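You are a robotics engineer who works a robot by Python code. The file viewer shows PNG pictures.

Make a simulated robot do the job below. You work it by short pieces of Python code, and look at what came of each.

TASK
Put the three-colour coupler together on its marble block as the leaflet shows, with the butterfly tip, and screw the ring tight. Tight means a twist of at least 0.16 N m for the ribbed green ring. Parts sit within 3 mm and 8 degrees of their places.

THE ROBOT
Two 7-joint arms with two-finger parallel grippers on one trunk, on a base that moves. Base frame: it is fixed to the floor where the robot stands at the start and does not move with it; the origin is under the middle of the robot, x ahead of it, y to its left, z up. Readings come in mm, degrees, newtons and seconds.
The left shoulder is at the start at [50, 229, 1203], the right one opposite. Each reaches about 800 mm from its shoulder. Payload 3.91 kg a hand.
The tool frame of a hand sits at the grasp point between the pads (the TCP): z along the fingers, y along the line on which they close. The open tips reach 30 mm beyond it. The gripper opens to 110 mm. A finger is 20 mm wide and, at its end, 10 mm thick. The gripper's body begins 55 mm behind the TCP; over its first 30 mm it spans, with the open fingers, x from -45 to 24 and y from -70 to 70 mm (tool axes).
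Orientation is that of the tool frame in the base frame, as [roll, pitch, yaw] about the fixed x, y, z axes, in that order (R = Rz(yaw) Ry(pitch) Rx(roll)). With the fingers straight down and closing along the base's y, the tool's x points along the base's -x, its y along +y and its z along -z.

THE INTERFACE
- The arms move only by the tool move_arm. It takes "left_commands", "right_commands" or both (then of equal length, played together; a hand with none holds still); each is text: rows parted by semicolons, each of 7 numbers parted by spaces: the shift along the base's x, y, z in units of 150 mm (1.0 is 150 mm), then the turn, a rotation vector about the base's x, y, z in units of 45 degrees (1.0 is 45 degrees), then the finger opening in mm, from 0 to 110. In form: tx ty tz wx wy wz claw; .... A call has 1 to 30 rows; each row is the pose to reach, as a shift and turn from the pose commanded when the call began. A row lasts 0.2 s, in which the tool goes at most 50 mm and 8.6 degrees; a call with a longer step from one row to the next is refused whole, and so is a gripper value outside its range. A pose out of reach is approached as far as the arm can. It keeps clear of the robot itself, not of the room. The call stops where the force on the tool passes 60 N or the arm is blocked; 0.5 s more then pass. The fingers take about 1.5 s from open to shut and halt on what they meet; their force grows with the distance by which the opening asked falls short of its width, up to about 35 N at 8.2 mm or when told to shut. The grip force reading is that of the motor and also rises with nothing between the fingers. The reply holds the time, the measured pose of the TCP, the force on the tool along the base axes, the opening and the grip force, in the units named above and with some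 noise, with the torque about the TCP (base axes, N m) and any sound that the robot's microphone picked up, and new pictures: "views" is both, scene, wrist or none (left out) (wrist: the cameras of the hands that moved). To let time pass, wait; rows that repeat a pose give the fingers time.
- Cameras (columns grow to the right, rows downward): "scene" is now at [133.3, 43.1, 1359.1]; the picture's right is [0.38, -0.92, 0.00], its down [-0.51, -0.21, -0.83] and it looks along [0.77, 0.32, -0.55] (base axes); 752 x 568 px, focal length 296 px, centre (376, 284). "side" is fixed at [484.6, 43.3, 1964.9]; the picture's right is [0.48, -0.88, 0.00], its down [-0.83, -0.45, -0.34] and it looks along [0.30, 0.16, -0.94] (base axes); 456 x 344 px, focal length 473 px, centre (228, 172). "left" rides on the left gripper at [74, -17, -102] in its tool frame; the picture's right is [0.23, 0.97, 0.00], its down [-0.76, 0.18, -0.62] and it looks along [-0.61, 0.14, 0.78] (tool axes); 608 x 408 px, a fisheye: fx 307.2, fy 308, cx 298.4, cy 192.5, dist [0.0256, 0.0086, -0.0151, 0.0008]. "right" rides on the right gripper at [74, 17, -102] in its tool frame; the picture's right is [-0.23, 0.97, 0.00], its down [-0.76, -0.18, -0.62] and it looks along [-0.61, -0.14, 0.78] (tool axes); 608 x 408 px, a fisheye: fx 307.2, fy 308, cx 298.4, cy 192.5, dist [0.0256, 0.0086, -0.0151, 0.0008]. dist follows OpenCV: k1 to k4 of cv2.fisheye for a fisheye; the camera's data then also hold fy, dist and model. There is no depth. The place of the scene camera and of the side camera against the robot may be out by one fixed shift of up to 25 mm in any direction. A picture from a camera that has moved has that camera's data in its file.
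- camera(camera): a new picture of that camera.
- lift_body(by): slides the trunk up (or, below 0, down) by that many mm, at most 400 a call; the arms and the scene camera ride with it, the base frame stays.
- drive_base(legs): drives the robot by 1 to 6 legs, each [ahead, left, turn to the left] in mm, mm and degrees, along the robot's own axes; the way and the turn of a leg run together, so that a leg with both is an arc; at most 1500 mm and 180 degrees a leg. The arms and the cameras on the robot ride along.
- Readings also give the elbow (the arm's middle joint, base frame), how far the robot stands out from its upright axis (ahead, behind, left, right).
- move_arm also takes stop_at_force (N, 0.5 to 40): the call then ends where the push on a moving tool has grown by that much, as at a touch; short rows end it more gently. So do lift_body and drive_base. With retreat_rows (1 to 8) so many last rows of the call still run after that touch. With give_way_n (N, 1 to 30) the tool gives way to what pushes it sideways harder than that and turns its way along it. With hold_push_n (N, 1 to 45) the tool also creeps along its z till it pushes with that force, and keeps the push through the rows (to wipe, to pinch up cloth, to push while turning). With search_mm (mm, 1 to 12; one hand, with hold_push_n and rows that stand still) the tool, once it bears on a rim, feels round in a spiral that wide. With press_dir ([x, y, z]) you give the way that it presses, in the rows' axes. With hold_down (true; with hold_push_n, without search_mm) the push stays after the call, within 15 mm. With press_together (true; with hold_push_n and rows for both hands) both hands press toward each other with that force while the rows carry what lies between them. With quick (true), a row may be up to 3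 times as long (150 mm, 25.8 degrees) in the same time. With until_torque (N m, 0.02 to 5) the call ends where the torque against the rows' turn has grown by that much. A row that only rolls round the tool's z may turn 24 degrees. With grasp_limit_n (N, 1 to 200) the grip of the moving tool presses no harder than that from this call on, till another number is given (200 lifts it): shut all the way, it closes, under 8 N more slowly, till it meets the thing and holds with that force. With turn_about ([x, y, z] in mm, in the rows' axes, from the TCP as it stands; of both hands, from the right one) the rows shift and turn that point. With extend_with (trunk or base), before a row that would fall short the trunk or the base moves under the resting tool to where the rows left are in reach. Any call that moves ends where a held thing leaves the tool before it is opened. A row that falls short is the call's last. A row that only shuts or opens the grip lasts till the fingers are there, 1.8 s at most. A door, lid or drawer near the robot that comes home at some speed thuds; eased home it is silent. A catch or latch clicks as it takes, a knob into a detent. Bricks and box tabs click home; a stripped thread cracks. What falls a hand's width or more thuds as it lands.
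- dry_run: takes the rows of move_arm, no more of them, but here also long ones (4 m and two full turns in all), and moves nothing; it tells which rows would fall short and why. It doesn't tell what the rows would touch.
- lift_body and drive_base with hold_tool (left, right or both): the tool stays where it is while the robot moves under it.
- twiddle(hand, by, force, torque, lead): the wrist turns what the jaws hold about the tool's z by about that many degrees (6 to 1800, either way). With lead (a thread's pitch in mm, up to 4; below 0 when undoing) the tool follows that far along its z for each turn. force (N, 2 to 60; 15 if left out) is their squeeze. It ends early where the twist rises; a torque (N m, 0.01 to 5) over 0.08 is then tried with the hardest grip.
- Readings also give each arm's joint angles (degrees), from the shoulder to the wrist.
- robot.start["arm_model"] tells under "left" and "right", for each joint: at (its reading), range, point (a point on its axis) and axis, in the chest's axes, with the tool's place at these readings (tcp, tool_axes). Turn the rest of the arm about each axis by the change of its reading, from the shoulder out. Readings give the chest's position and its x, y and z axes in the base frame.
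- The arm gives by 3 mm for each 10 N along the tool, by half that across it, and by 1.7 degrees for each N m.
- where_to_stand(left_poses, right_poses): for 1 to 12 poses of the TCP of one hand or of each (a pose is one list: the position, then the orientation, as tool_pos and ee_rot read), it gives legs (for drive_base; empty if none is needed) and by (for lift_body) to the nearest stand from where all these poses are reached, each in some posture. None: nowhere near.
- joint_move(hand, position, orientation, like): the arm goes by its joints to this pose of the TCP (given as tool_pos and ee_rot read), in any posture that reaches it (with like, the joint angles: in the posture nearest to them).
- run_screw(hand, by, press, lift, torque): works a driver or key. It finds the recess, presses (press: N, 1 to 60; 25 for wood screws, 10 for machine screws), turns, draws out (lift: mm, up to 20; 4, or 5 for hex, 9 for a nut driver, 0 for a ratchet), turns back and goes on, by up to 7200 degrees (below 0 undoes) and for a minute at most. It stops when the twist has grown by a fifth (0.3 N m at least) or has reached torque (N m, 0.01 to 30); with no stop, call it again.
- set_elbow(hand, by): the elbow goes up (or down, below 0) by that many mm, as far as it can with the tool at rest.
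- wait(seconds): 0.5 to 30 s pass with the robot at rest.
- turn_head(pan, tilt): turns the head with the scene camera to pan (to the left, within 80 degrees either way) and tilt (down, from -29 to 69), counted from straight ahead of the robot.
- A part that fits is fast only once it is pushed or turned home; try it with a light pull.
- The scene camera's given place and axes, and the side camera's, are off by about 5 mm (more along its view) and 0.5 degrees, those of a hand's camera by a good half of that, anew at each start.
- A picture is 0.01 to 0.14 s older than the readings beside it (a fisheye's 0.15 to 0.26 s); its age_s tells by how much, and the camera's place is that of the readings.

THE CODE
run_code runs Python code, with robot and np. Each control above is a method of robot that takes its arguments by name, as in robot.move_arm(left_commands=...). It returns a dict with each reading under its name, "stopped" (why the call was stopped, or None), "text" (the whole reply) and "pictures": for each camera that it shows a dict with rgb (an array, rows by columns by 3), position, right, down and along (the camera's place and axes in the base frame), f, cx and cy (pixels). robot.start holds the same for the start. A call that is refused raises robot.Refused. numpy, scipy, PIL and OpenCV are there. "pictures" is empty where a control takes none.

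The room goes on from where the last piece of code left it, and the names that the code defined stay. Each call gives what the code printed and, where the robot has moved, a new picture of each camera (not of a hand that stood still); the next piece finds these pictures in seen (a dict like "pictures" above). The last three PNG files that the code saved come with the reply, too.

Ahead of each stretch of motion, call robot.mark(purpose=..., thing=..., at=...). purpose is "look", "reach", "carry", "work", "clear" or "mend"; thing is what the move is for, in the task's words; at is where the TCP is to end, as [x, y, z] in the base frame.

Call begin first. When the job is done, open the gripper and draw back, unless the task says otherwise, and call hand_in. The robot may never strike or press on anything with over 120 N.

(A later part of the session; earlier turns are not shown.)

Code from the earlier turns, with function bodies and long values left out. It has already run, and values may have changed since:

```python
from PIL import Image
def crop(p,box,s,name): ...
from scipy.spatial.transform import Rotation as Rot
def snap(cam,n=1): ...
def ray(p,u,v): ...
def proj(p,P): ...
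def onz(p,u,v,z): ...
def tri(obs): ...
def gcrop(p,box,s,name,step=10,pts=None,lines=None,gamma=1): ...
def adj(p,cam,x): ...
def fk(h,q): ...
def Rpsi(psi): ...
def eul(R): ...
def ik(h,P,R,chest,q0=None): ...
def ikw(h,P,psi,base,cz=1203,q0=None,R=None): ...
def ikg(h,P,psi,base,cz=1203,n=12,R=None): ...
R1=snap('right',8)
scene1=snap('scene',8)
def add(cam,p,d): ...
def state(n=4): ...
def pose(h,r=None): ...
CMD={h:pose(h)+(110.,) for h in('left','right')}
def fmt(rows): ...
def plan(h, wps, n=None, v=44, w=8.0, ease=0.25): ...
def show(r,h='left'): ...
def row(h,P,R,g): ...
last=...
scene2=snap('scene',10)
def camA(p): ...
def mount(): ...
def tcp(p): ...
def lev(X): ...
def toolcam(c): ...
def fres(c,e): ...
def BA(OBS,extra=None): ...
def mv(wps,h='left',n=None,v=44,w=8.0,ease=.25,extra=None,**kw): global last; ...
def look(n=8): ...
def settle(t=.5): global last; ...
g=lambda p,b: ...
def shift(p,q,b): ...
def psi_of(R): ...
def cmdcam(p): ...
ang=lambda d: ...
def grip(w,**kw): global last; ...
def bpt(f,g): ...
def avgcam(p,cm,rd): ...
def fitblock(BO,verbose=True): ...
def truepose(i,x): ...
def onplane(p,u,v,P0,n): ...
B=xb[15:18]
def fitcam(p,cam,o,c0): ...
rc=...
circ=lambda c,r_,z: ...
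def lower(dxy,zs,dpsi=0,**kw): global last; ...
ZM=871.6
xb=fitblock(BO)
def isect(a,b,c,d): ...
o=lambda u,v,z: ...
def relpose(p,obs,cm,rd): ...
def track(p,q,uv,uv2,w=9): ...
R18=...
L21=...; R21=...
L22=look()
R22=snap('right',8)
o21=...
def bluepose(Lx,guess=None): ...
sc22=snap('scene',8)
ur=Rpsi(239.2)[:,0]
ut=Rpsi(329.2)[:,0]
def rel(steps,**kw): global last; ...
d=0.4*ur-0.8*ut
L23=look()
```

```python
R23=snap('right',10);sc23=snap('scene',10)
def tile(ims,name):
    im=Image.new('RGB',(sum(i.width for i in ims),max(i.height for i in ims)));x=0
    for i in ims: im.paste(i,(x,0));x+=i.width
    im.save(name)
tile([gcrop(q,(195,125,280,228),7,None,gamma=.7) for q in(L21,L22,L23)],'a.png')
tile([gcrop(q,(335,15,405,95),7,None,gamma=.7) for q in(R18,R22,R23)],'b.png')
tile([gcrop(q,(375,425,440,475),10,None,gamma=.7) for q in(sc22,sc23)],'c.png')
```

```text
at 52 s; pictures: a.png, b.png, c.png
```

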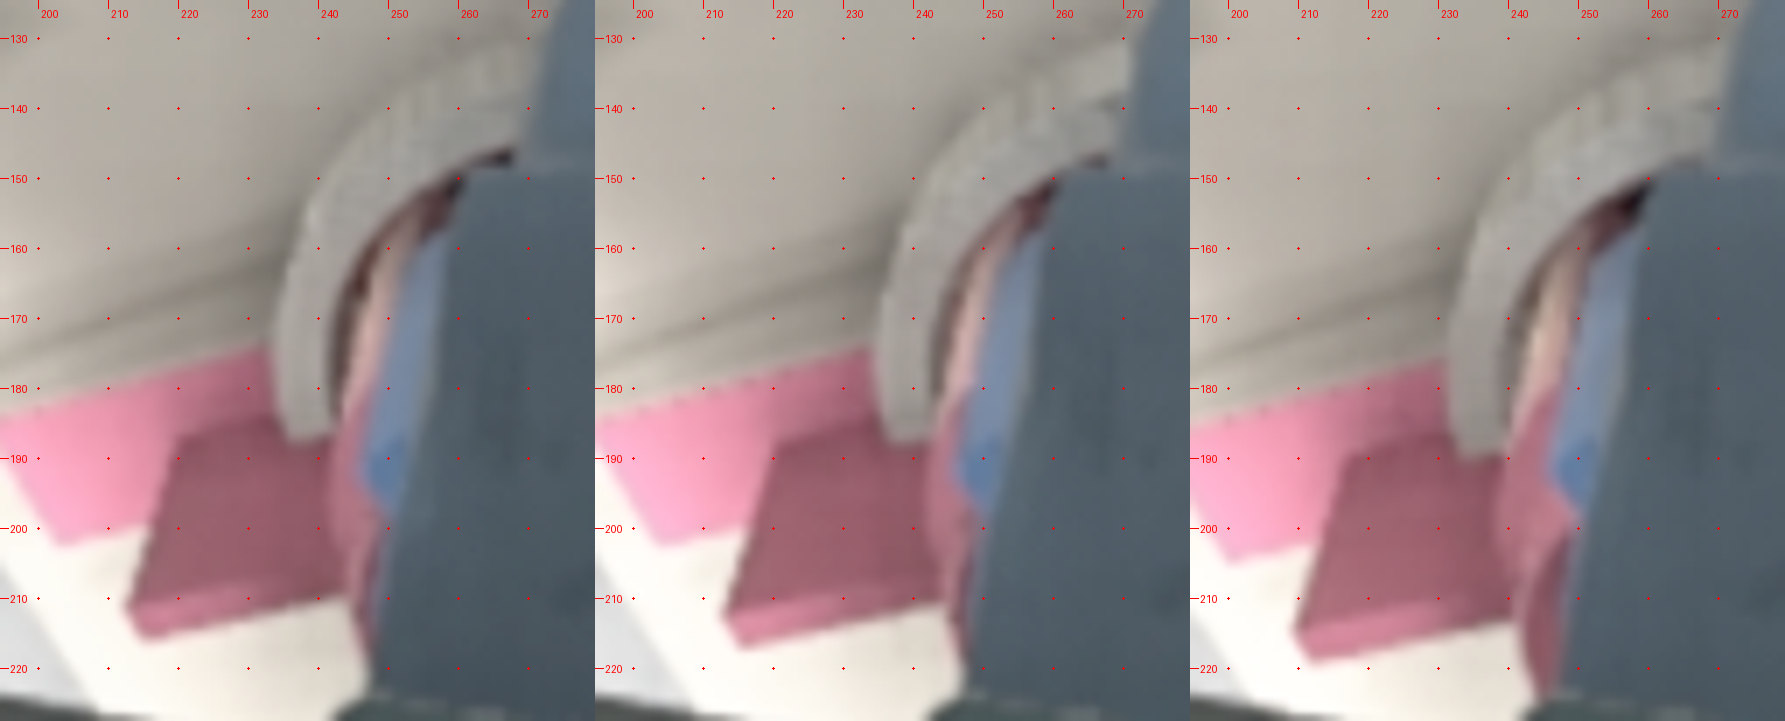

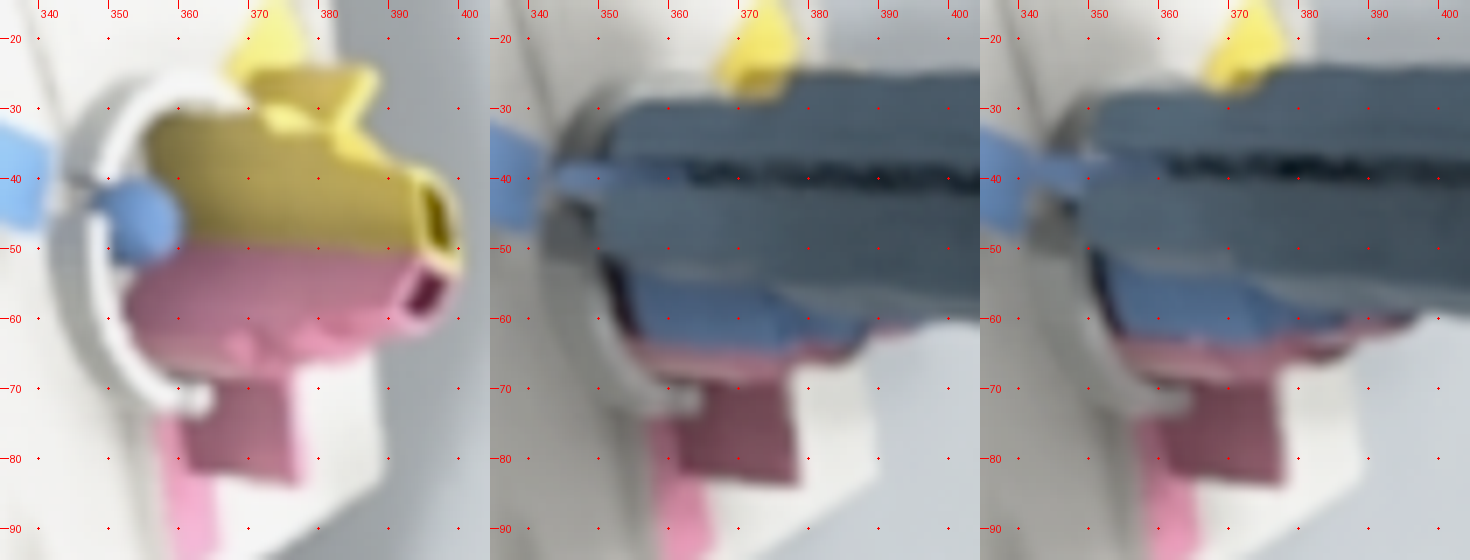

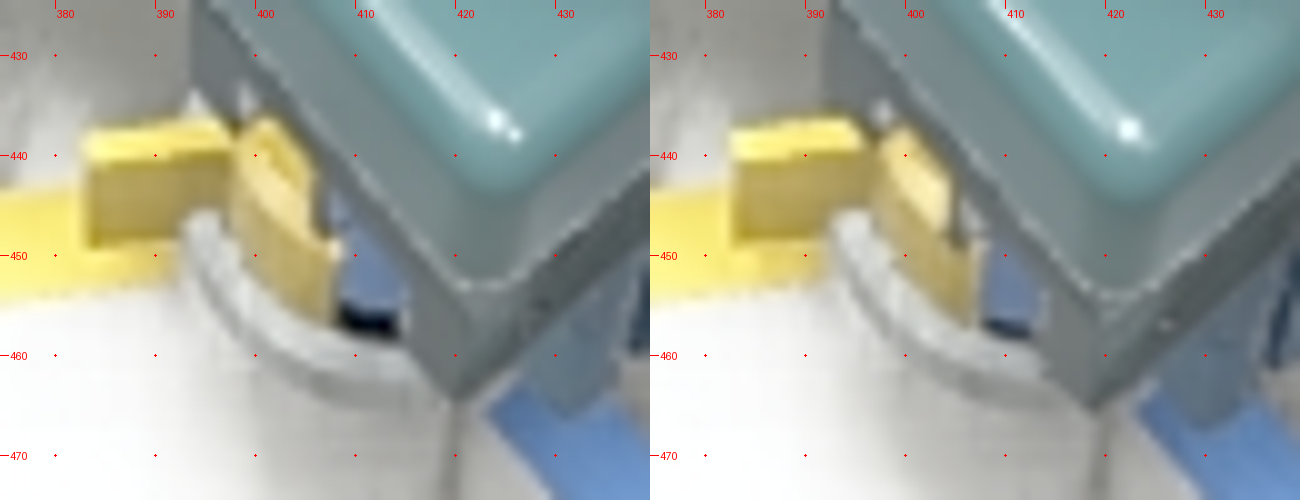

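```python
d=0.1*ur+0.55*ut
rel([d+[0,0,0],d+[0,0,-.7],d+[0,0,-2],d+[0,0,-3],d+[0,0,-3],d+[0,0,-3]],stop_at_force=7)
L24=look();bluepose(L24,{k:np.array(v)+[-2,2*(v[1]>100)] for k,v in o21.items()})
```

```text
t 53.5 stop None | pos [671.9 202.5 947. ] psi 239.10 z [-0.14 -0.03] F [0.5, 0.1, -1.0] T [0.01, 0.0, 0.0] w 2.7 g 34.8
tcp [669.78 202.46 947.89] psi 239.09 tilt [-0.21  0.02]
[[292.98 323.93 188.04 200.1  405.7 ]
 [ 76.14  83.48 191.16 209.9  230.45]]
fit [ 0.37 -0.13 -0.78  0.01 -0.02  0.02] 1.2106385489441607
[670.7  202.01 947.82] 239.05435828384972 radial,tangential,z: axis top [ 0.47 -0.17 62.15] bottom [ 0.56 -0.34  7.45]
at 54 s; pictures: scene, left, side
```

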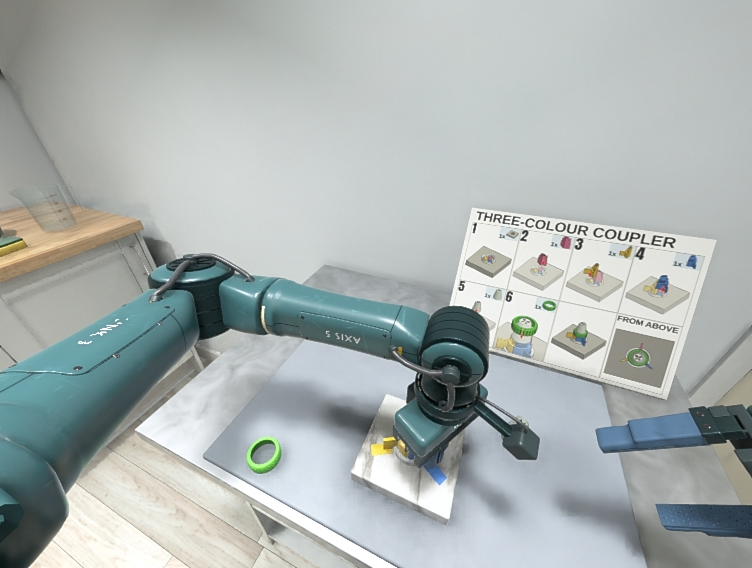

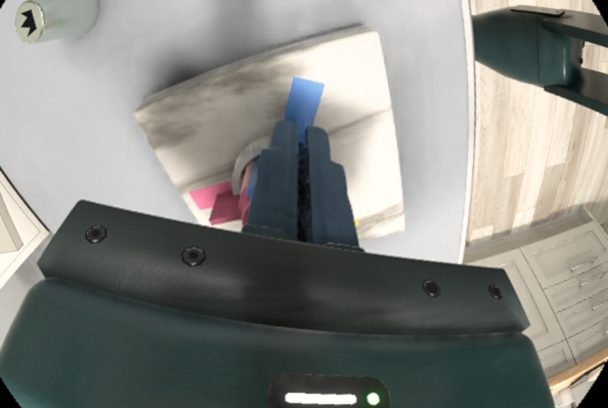

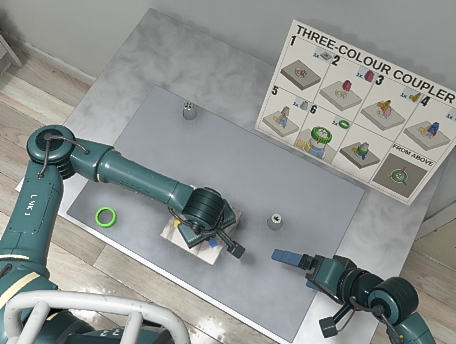

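```python
d=-0.4*ur+0.2*ut
rel([d*.6+[0,0,-1]]+[d+[0,0,-z] for z in(2.5,4,5.5,7,8.3,9.3,9.3,9.3)],stop_at_force=10)
L25=look();bluepose(L25,{('mo','b',1):(294.5,79),('mo','b',-1):(326.5,86.5),('mo','p',-1):(186,197),('mo','p',1):(198.5,216),('c',-1,1):(409.5,237.5)})
R25=snap('right',8)
tile([gcrop(L25,(185,125,280,228),7,None,gamma=.7),gcrop(R25,(325,15,405,95),9,None,gamma=.7)],'a.png')
```

```text
t 55.5 stop None | pos [671.1 202.9 940.3] psi 239.10 z [-0.  0.] F [-0.8, 0.4, 4.7] T [0.14, -0.06, 0.03] w 2.7 g 35.2
tcp [671.   201.37 940.96] psi 239.10 tilt [0.09 0.14]
[[294.21 326.54 186.47 199.34 408.66]
 [ 81.35  88.84 198.14 216.08 237.61]]
fit [-0.2  -0.38 -1.32 -0.   -0.04  0.02] 1.7223106796823373
[670.99 201.23 941.31] 239.06023634036455 radial,tangential,z: axis top [ 1.05  0.43 55.81] bottom [0.89 0.45 1.11]
at 56 s; pictures: scene, left, side, a.png
```

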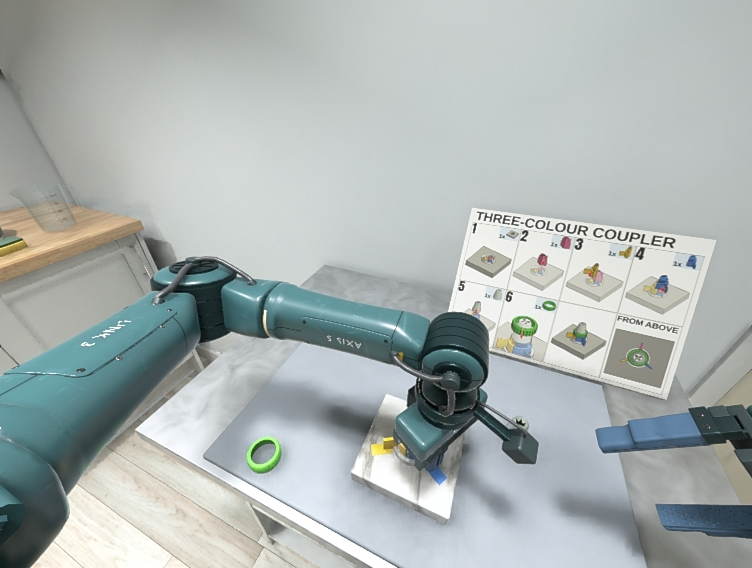

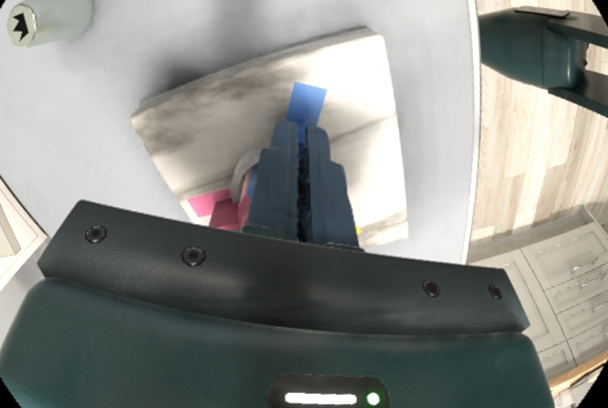

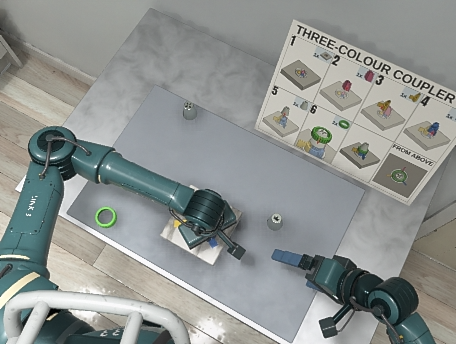

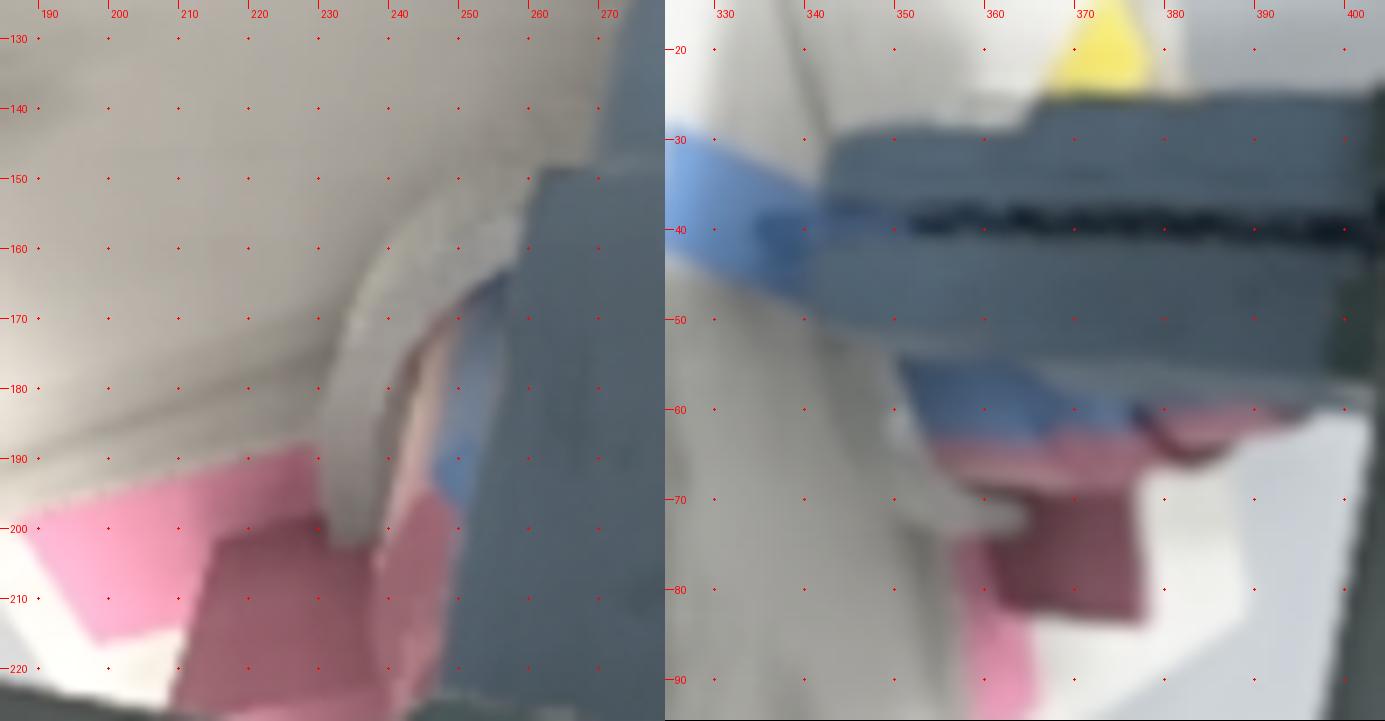

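```python
robot.mark(purpose='work',thing='blue part of the coupler',at=[671,202,940])
rel([np.array([0,0,-z]) for z in(.8,1.6,1.6,1.6)],stop_at_force=9)
L26=look();bluepose(L26,{('mo','b',1):(294.5,81),('mo','b',-1):(326.5,88.5),('mo','p',-1):(186,198),('mo','p',1):(199,216),('c',-1,1):(409,237.5)})
side26=snap('side',10);sc26=snap('scene',10)
tile([gcrop(side26,(172,92,204,124),16,None),gcrop(scene1,(354,302,386,338),16,None),gcrop(R1,(480,140,516,176),16,None)],'a.png')
tile([gcrop(sc26,(615,340,660,378),18,None),gcrop(scene2,(505,310,540,340),20,None)],'b.png')
```

```text
t 56.5 stop None | pos [671.  202.9 940.2] psi 239.10 z [0.05 0.09] F [-0.2, 1.1, 9.5] T [0.13, -0.05, 0.01] w 2.7 g 35.2
tcp [670.99 201.34 940.93] psi 239.09 tilt [0.14 0.18]
[[294.18 326.44 186.47 199.39 408.73]
 [ 81.45  88.88 198.09 216.07 237.78]]
fit [-0.21 -0.38 -1.37  0.   -0.04  0.02] 1.815657179297716
[670.93 201.19 941.28] 239.05004814147014 radial,tangential,z: axis top [ 1.13  0.39 55.81] bottom [0.91 0.44 1.11]
at 57 s; pictures: scene, side, a.png, b.png
```

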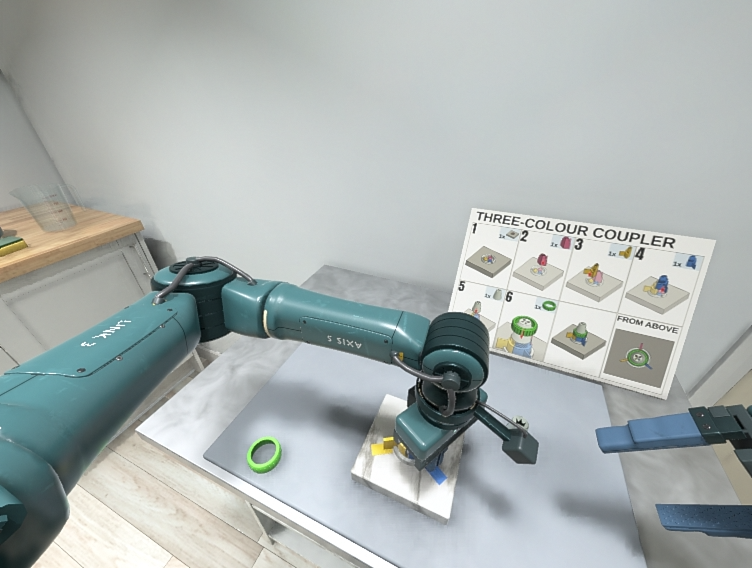

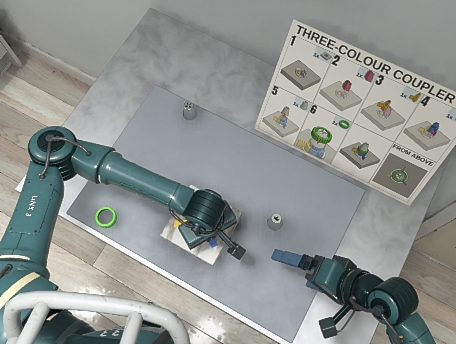

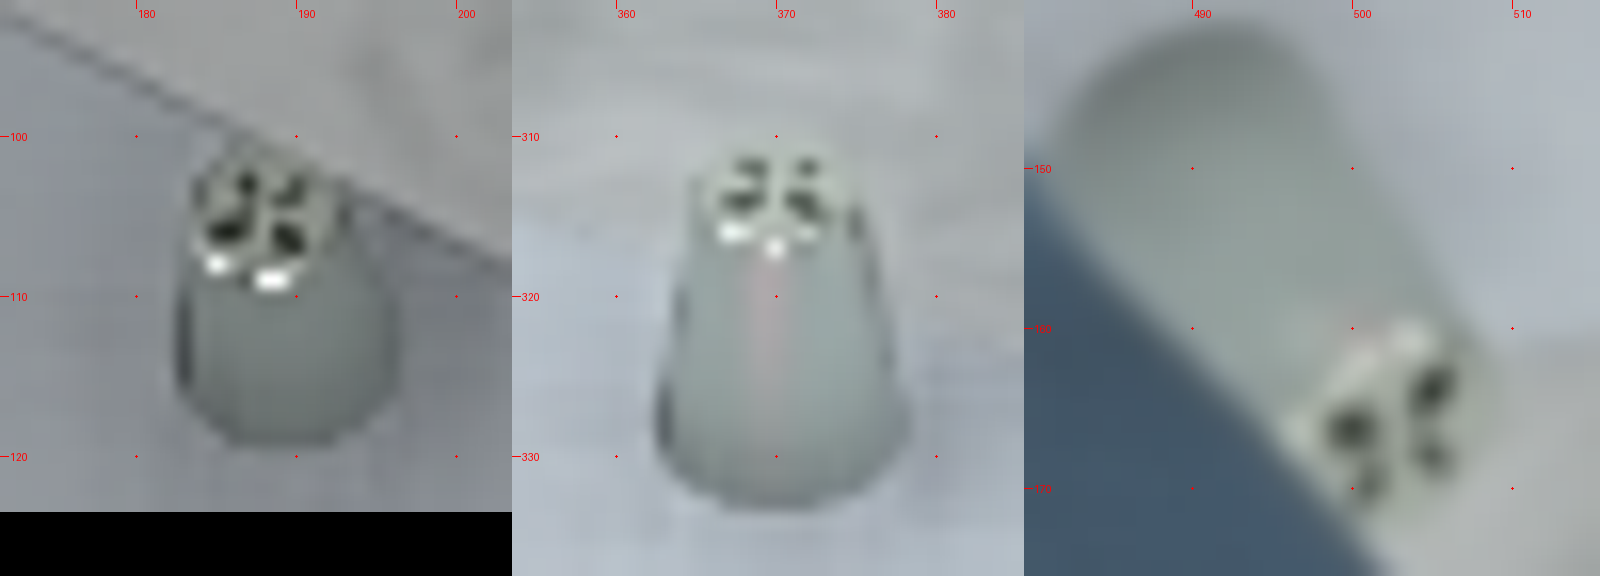

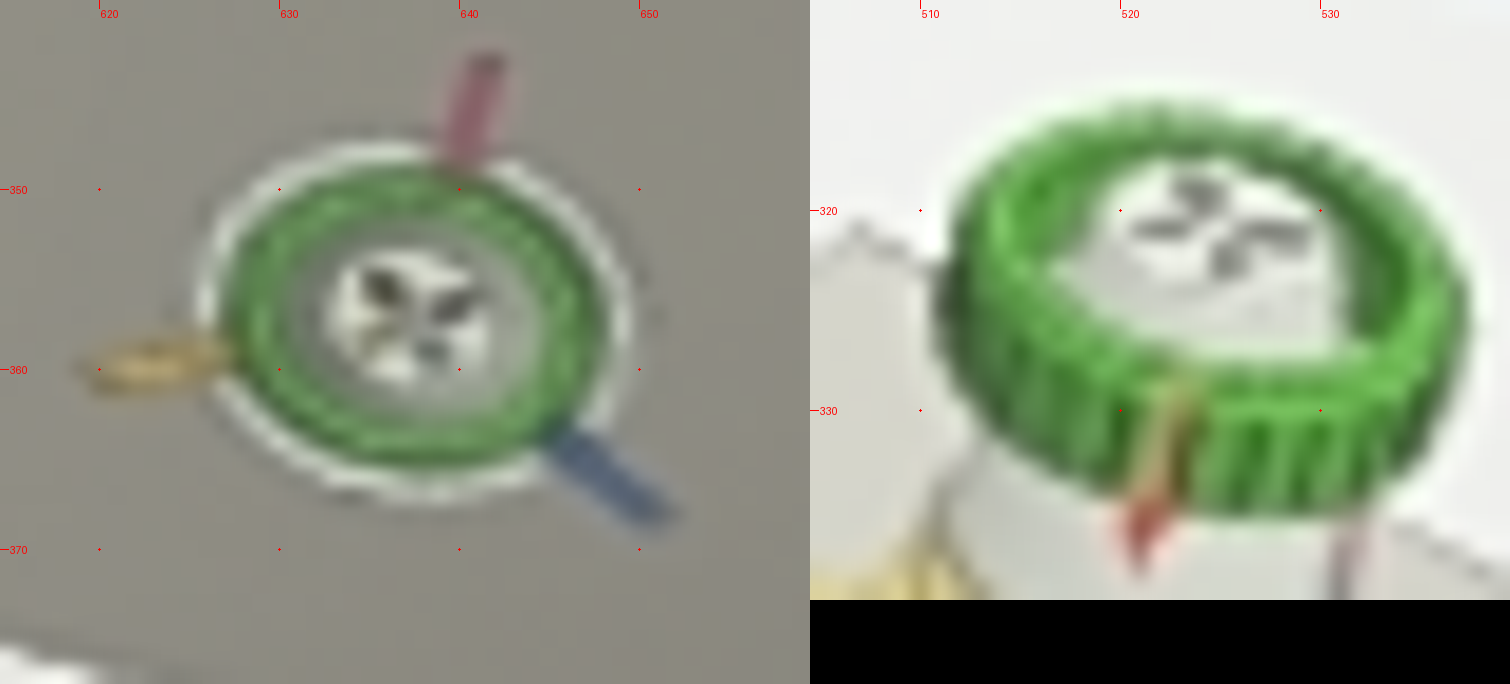

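```python
print(CMD['left'][0])
seatB=CMD['left'][0].copy()
Pg=np.array([928.5,403,968.])
wps=[(seatB+4*ur+[0,0,36],Rpsi(239.15),20),(seatB+[12,8,82],Rpsi(236),32),(Pg+[-30,-20,36],Rpsi(208),50),(Pg,Rpsi(205),50)]
dr=robot.dry_run(left_commands=fmt([row('left',*w_) for w_ in wps]+[row('left',Pg-[0,0,55],Rpsi(205),50)]))['text'];print(dr)
robot.mark(purpose='clear',thing='blue part of the coupler',at=(seatB+4*ur+[0,0,70]).tolist())
mv([(seatB+[0,0,3],CMD['left'][1],16)],n=1,extra=[16])
if last['left_grip_width']>10 and 'every row' in dr:
    robot.mark(purpose='reach',thing='butterfly tip',at=Pg.tolist())
    mv(wps,v=38,ease=.5,extra=[50])
    settle();L27=look();cm27=CMD['left'];rd27=last['left_tool_pos'];R27=snap('right',8);sc27=snap('scene',8)
    gcrop(L27,(230,60,380,200),7,'a.png')
    tile([gcrop(R27,(325,10,415,100),8,None),gcrop(sc27,(368,400,458,490),8,None)],'c.png')
```

```text
[670.85 202.2  937.4 ]
every row is in reach
t 57.4 stop None | pos [671.1 202.8 940.1] psi 239.10 z [0.05 0.09] F [0.3, 0.3, -0.9] T [0.01, 0.01, 0.0] w 15.7 g 0.1
t 61.4 stop None | pos [926.3 402.3 967.7] psi 205.10 z [-0.08  0.18] F [-0.6, 0.0, -0.6] T [0.02, -0.01, 0.02] w 49.5 g 0.0
t 61.9 stop None | pos [926.2 402.3 967.6] psi 205.10 z [-0.08  0.18] F [-0.4, -0.6, -1.1] T [0.01, -0.03, 0.04] w 49.5 g 0.1
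tcp [927.9  403.04 967.91] psi 205.21 tilt [-0.06  0.15]
at 62 s; pictures: scene, left, side, a.png, c.png
```

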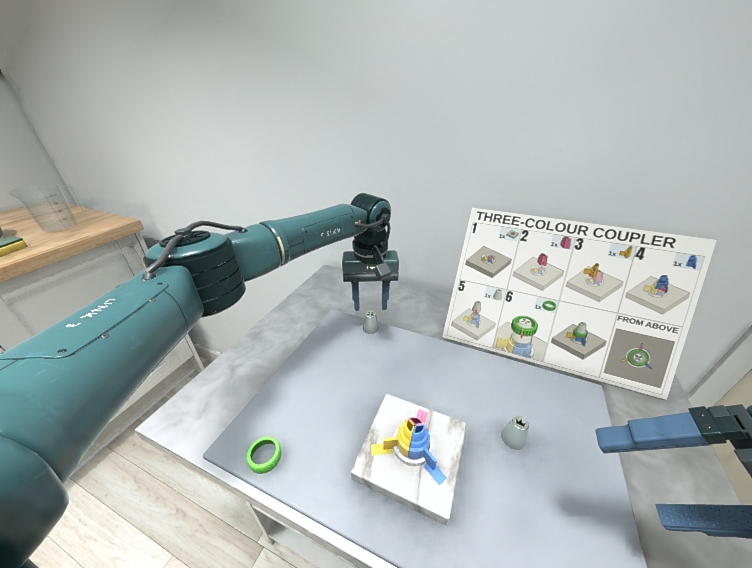

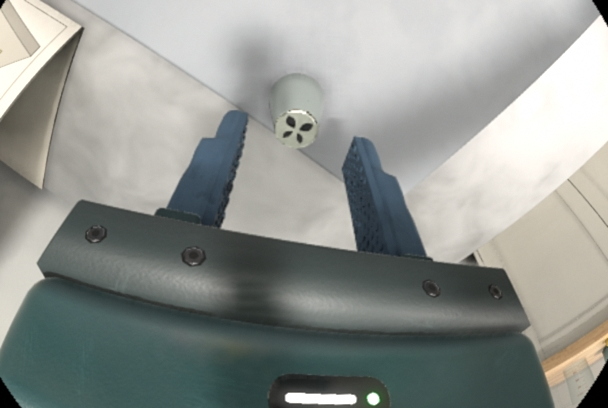

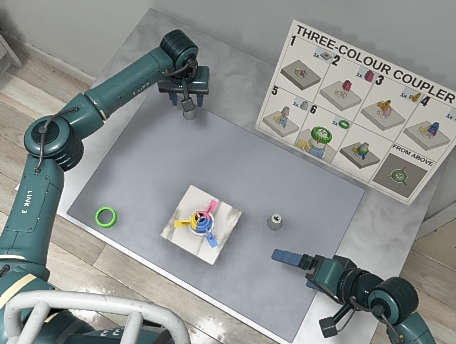

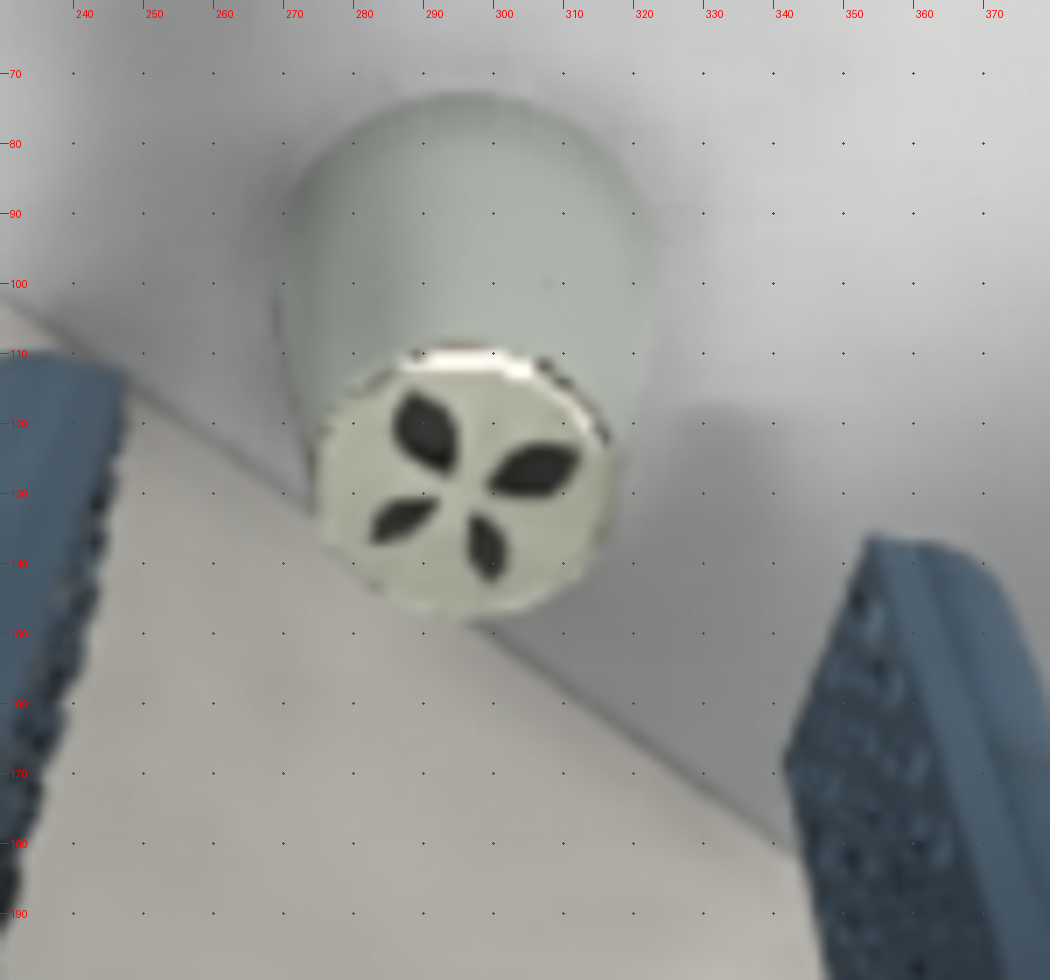

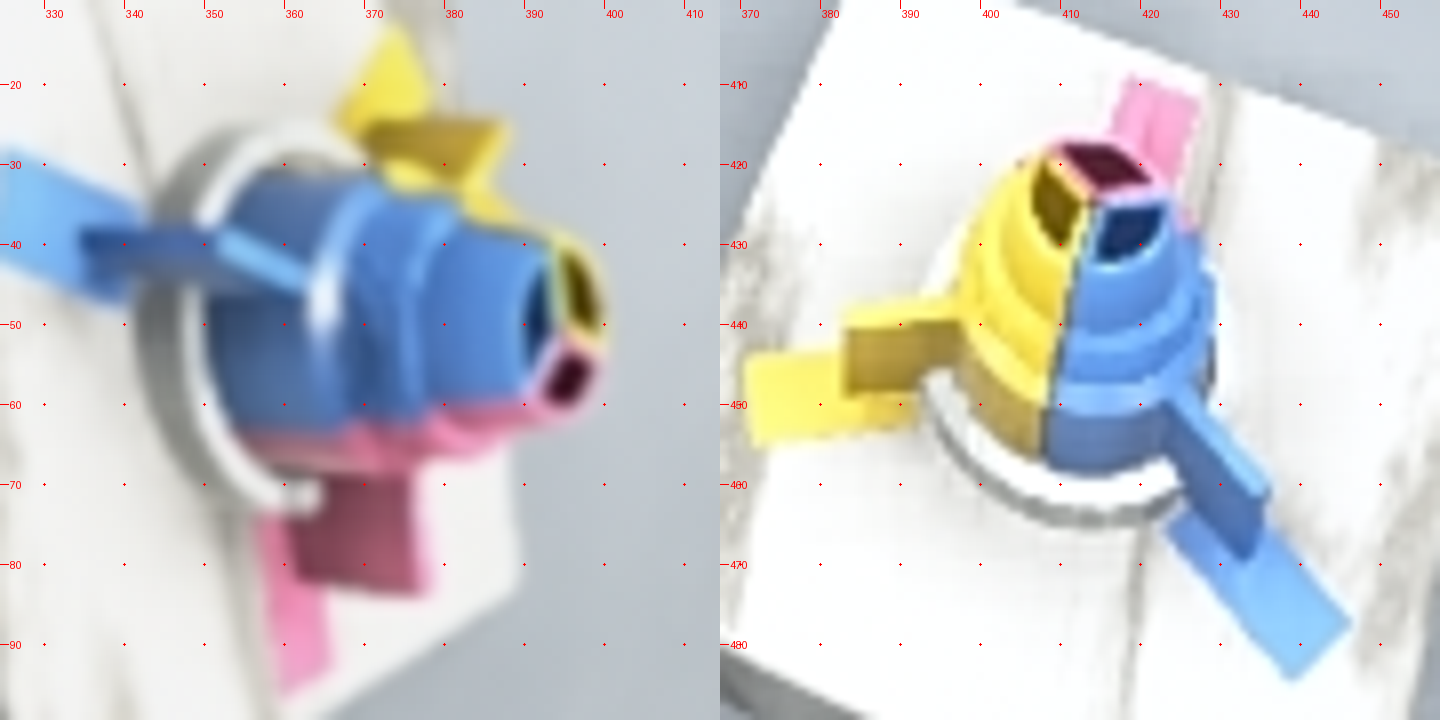

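```python
def circfit(pts):
    pts=np.array(pts)[:,:2];A=np.c_[2*pts,np.ones(len(pts))];s=np.linalg.lstsq(A,(pts**2).sum(1),rcond=None)[0]
    r_=np.sqrt(s[2]+s[0]**2+s[1]**2);return s[:2],round(float(r_),2),round(float(np.std(np.linalg.norm(pts-s[:2],axis=1))),2)
zT=967.8
print('base',circfit([o(u_,v_,zT-ZM) for u_,v_ in[(268.2,100),(270,88),(277,79.3),(286,74.3),(296,72.7),(306,74.3),(314,80),(320,87),(323,97),(322.5,104)]]))
for h in(44,46,48):
    z=zT-ZM-h
    print(h,'top',circfit([o(u_,v_,z) for u_,v_ in[(274,127),(278,117),(287,110.5),(297,108.7),(308,111.5),(316,120),(318,130),(314,141),(305,147),(295,148.5),(284,145),(276,138)]]),o(295.7,130,z))
z=zT-ZM-46
w1,w2,w3,w4=[o(*uv,z) for uv in[(288,115.3),(312.7,124),(282.3,137),(300.4,143.2)]]
print(ang(w2-w1)-90,ang(w4-w3)-90,ang(w1+w2-w3-w4))
print('coupler tops',[onplane(rc,*uv,B+6.8*Rpsi(a_)[:,0],[0.28,0.96,0])-B for uv,a_ in[((395,56.6),-1),((396.8,45.2),119),((391.5,49.5),239)]])
```

```text
base (array([-4.51, -0.42]), 18.49, 0.14)
44 top (array([-4.82,  0.49]), 12.26, 0.13) [-5.29  0.39 52.2 ]
46 top (array([-3.82,  0.28]), 12.1, 0.13) [-4.28  0.17 50.2 ]
48 top (array([-2.82,  0.06]), 11.94, 0.13) [-3.28 -0.04 48.2 ]
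7.757738017364105 8.105702974239634 8.193568972967919
coupler tops [array([ 6.96, -0.17, 53.08]), array([-4.82,  6.39, 53.23]), array([-2.92, -6.  , 53.  ])]
at 62 s; pictures: none, as the robot has not moved
```

```python
P,R,_=CMD['left'];Pg=P+R@[-4.4,-.1,0];Pg[2]=921
robot.mark(purpose='reach',thing='butterfly tip',at=Pg.tolist())
mv([(Pg+[0,0,24],R,47),(Pg,R,44)],v=20,ease=.5,extra=[44])
L28=look()
gcrop(L28,(210,80,390,230),6,'a.png')
```

```text
t 62.9 stop None | pos [932.4 405.6 921.3] psi 205.10 z [-0.08  0.18] F [-0.2, 0.2, -0.6] T [-0.01, 0.0, 0.01] w 45.2 g 0.1
tcp [933.6  405.49 920.54] psi 205.12 tilt [-0.1   0.24]
at 63 s; pictures: scene, left, side, a.png
```

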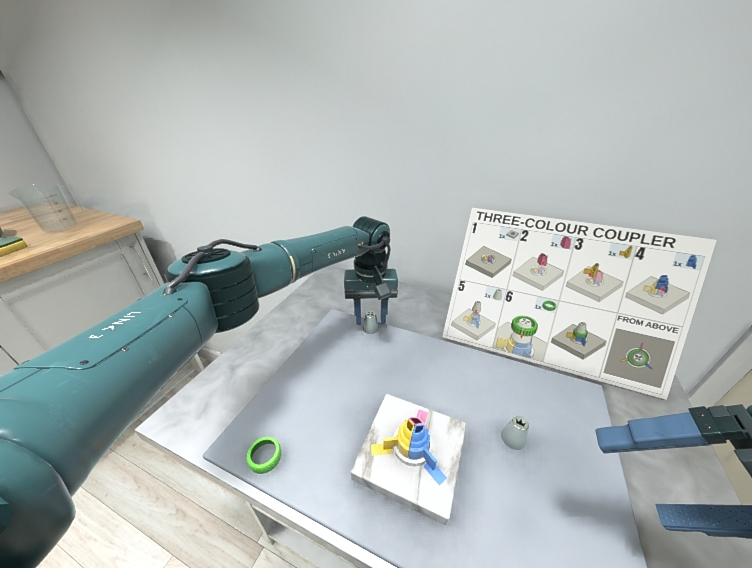

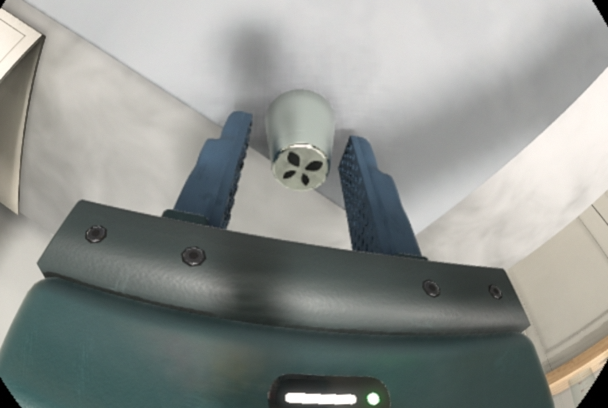

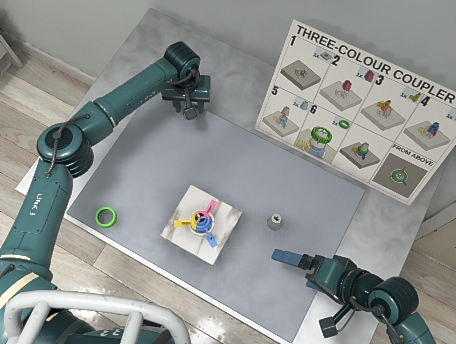

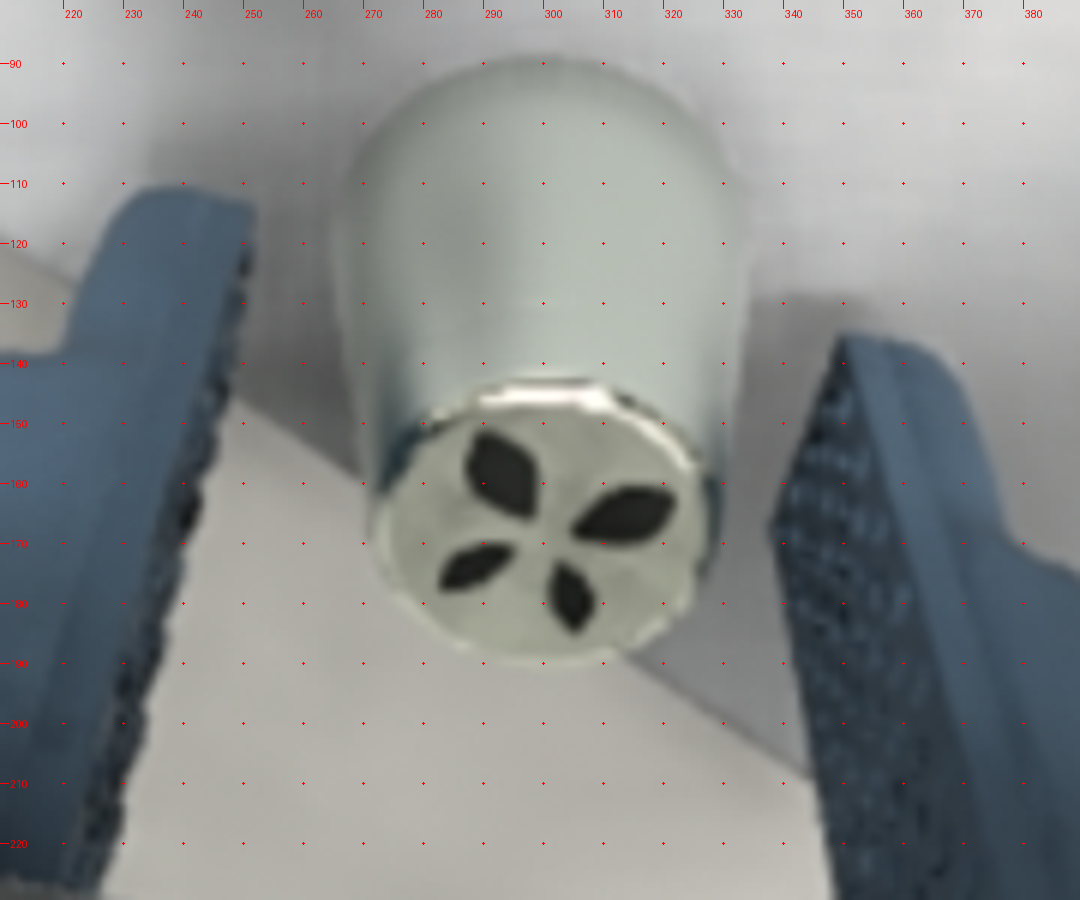

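```python
grip(0,grasp_limit_n=14)
L29=look()
if 24<last['left_grip_width']<36:
    Pt=np.array([689.7,233.7,1013.])
    wps=[(CMD['left'][0]+[-6,-3,50],Rpsi(210),0),(np.array([790,305,1036.]),Rpsi(292),0),(Pt+[8,6,18],Rpsi(357),0),(Pt,Rpsi(7.2),0)]
    dr=robot.dry_run(left_commands=fmt([row('left',*w_) for w_ in wps]))['text'];print(dr)
    if 'every row' in dr:
        robot.mark(purpose='carry',thing='butterfly tip',at=[689.7,233.7,989])
        mv(wps,v=30,ease=.2,extra=[0])
        settle()
        L30=look();cm30=CMD['left'];rd30=last['left_tool_pos'];R30=snap('right',8)
        gcrop(L30,(190,10,430,220),5.5,'b.png')
        gcrop(R30,(325,10,455,100),8,'c.png')
gcrop(L29,(210,80,390,230),5,'a.png')
```

```text
t 64.0 stop None | pos [932.4 405.7 921.2] psi 205.10 z [-0.08  0.18] F [-0.7, -0.6, -0.2] T [-0.02, -0.03, 0.01] w 30.2 g 11.6
tcp [933.61 405.64 920.56] psi 205.14 tilt [-0.09  0.25]
every row is in reach
t 69.4 stop None | pos [ 690.1  233.6 1012.2] psi 7.40 z [-0.17 -0.22] F [-0.1, 0.2, 0.6] T [0.0, 0.03, 0.0] w 30.2 g 11.6
t 69.9 stop None | pos [ 690.1  233.6 1012.5] psi 7.20 z [ 0.01 -0.1 ] F [0.2, 0.6, 0.1] T [0.0, -0.01, 0.02] w 30.2 g 12.1
tcp [ 687.7   233.15 1013.46] psi 7.17 tilt [-0.05 -0.11]
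at 70 s; pictures: scene, left, side, b.png, c.png, a.png
```

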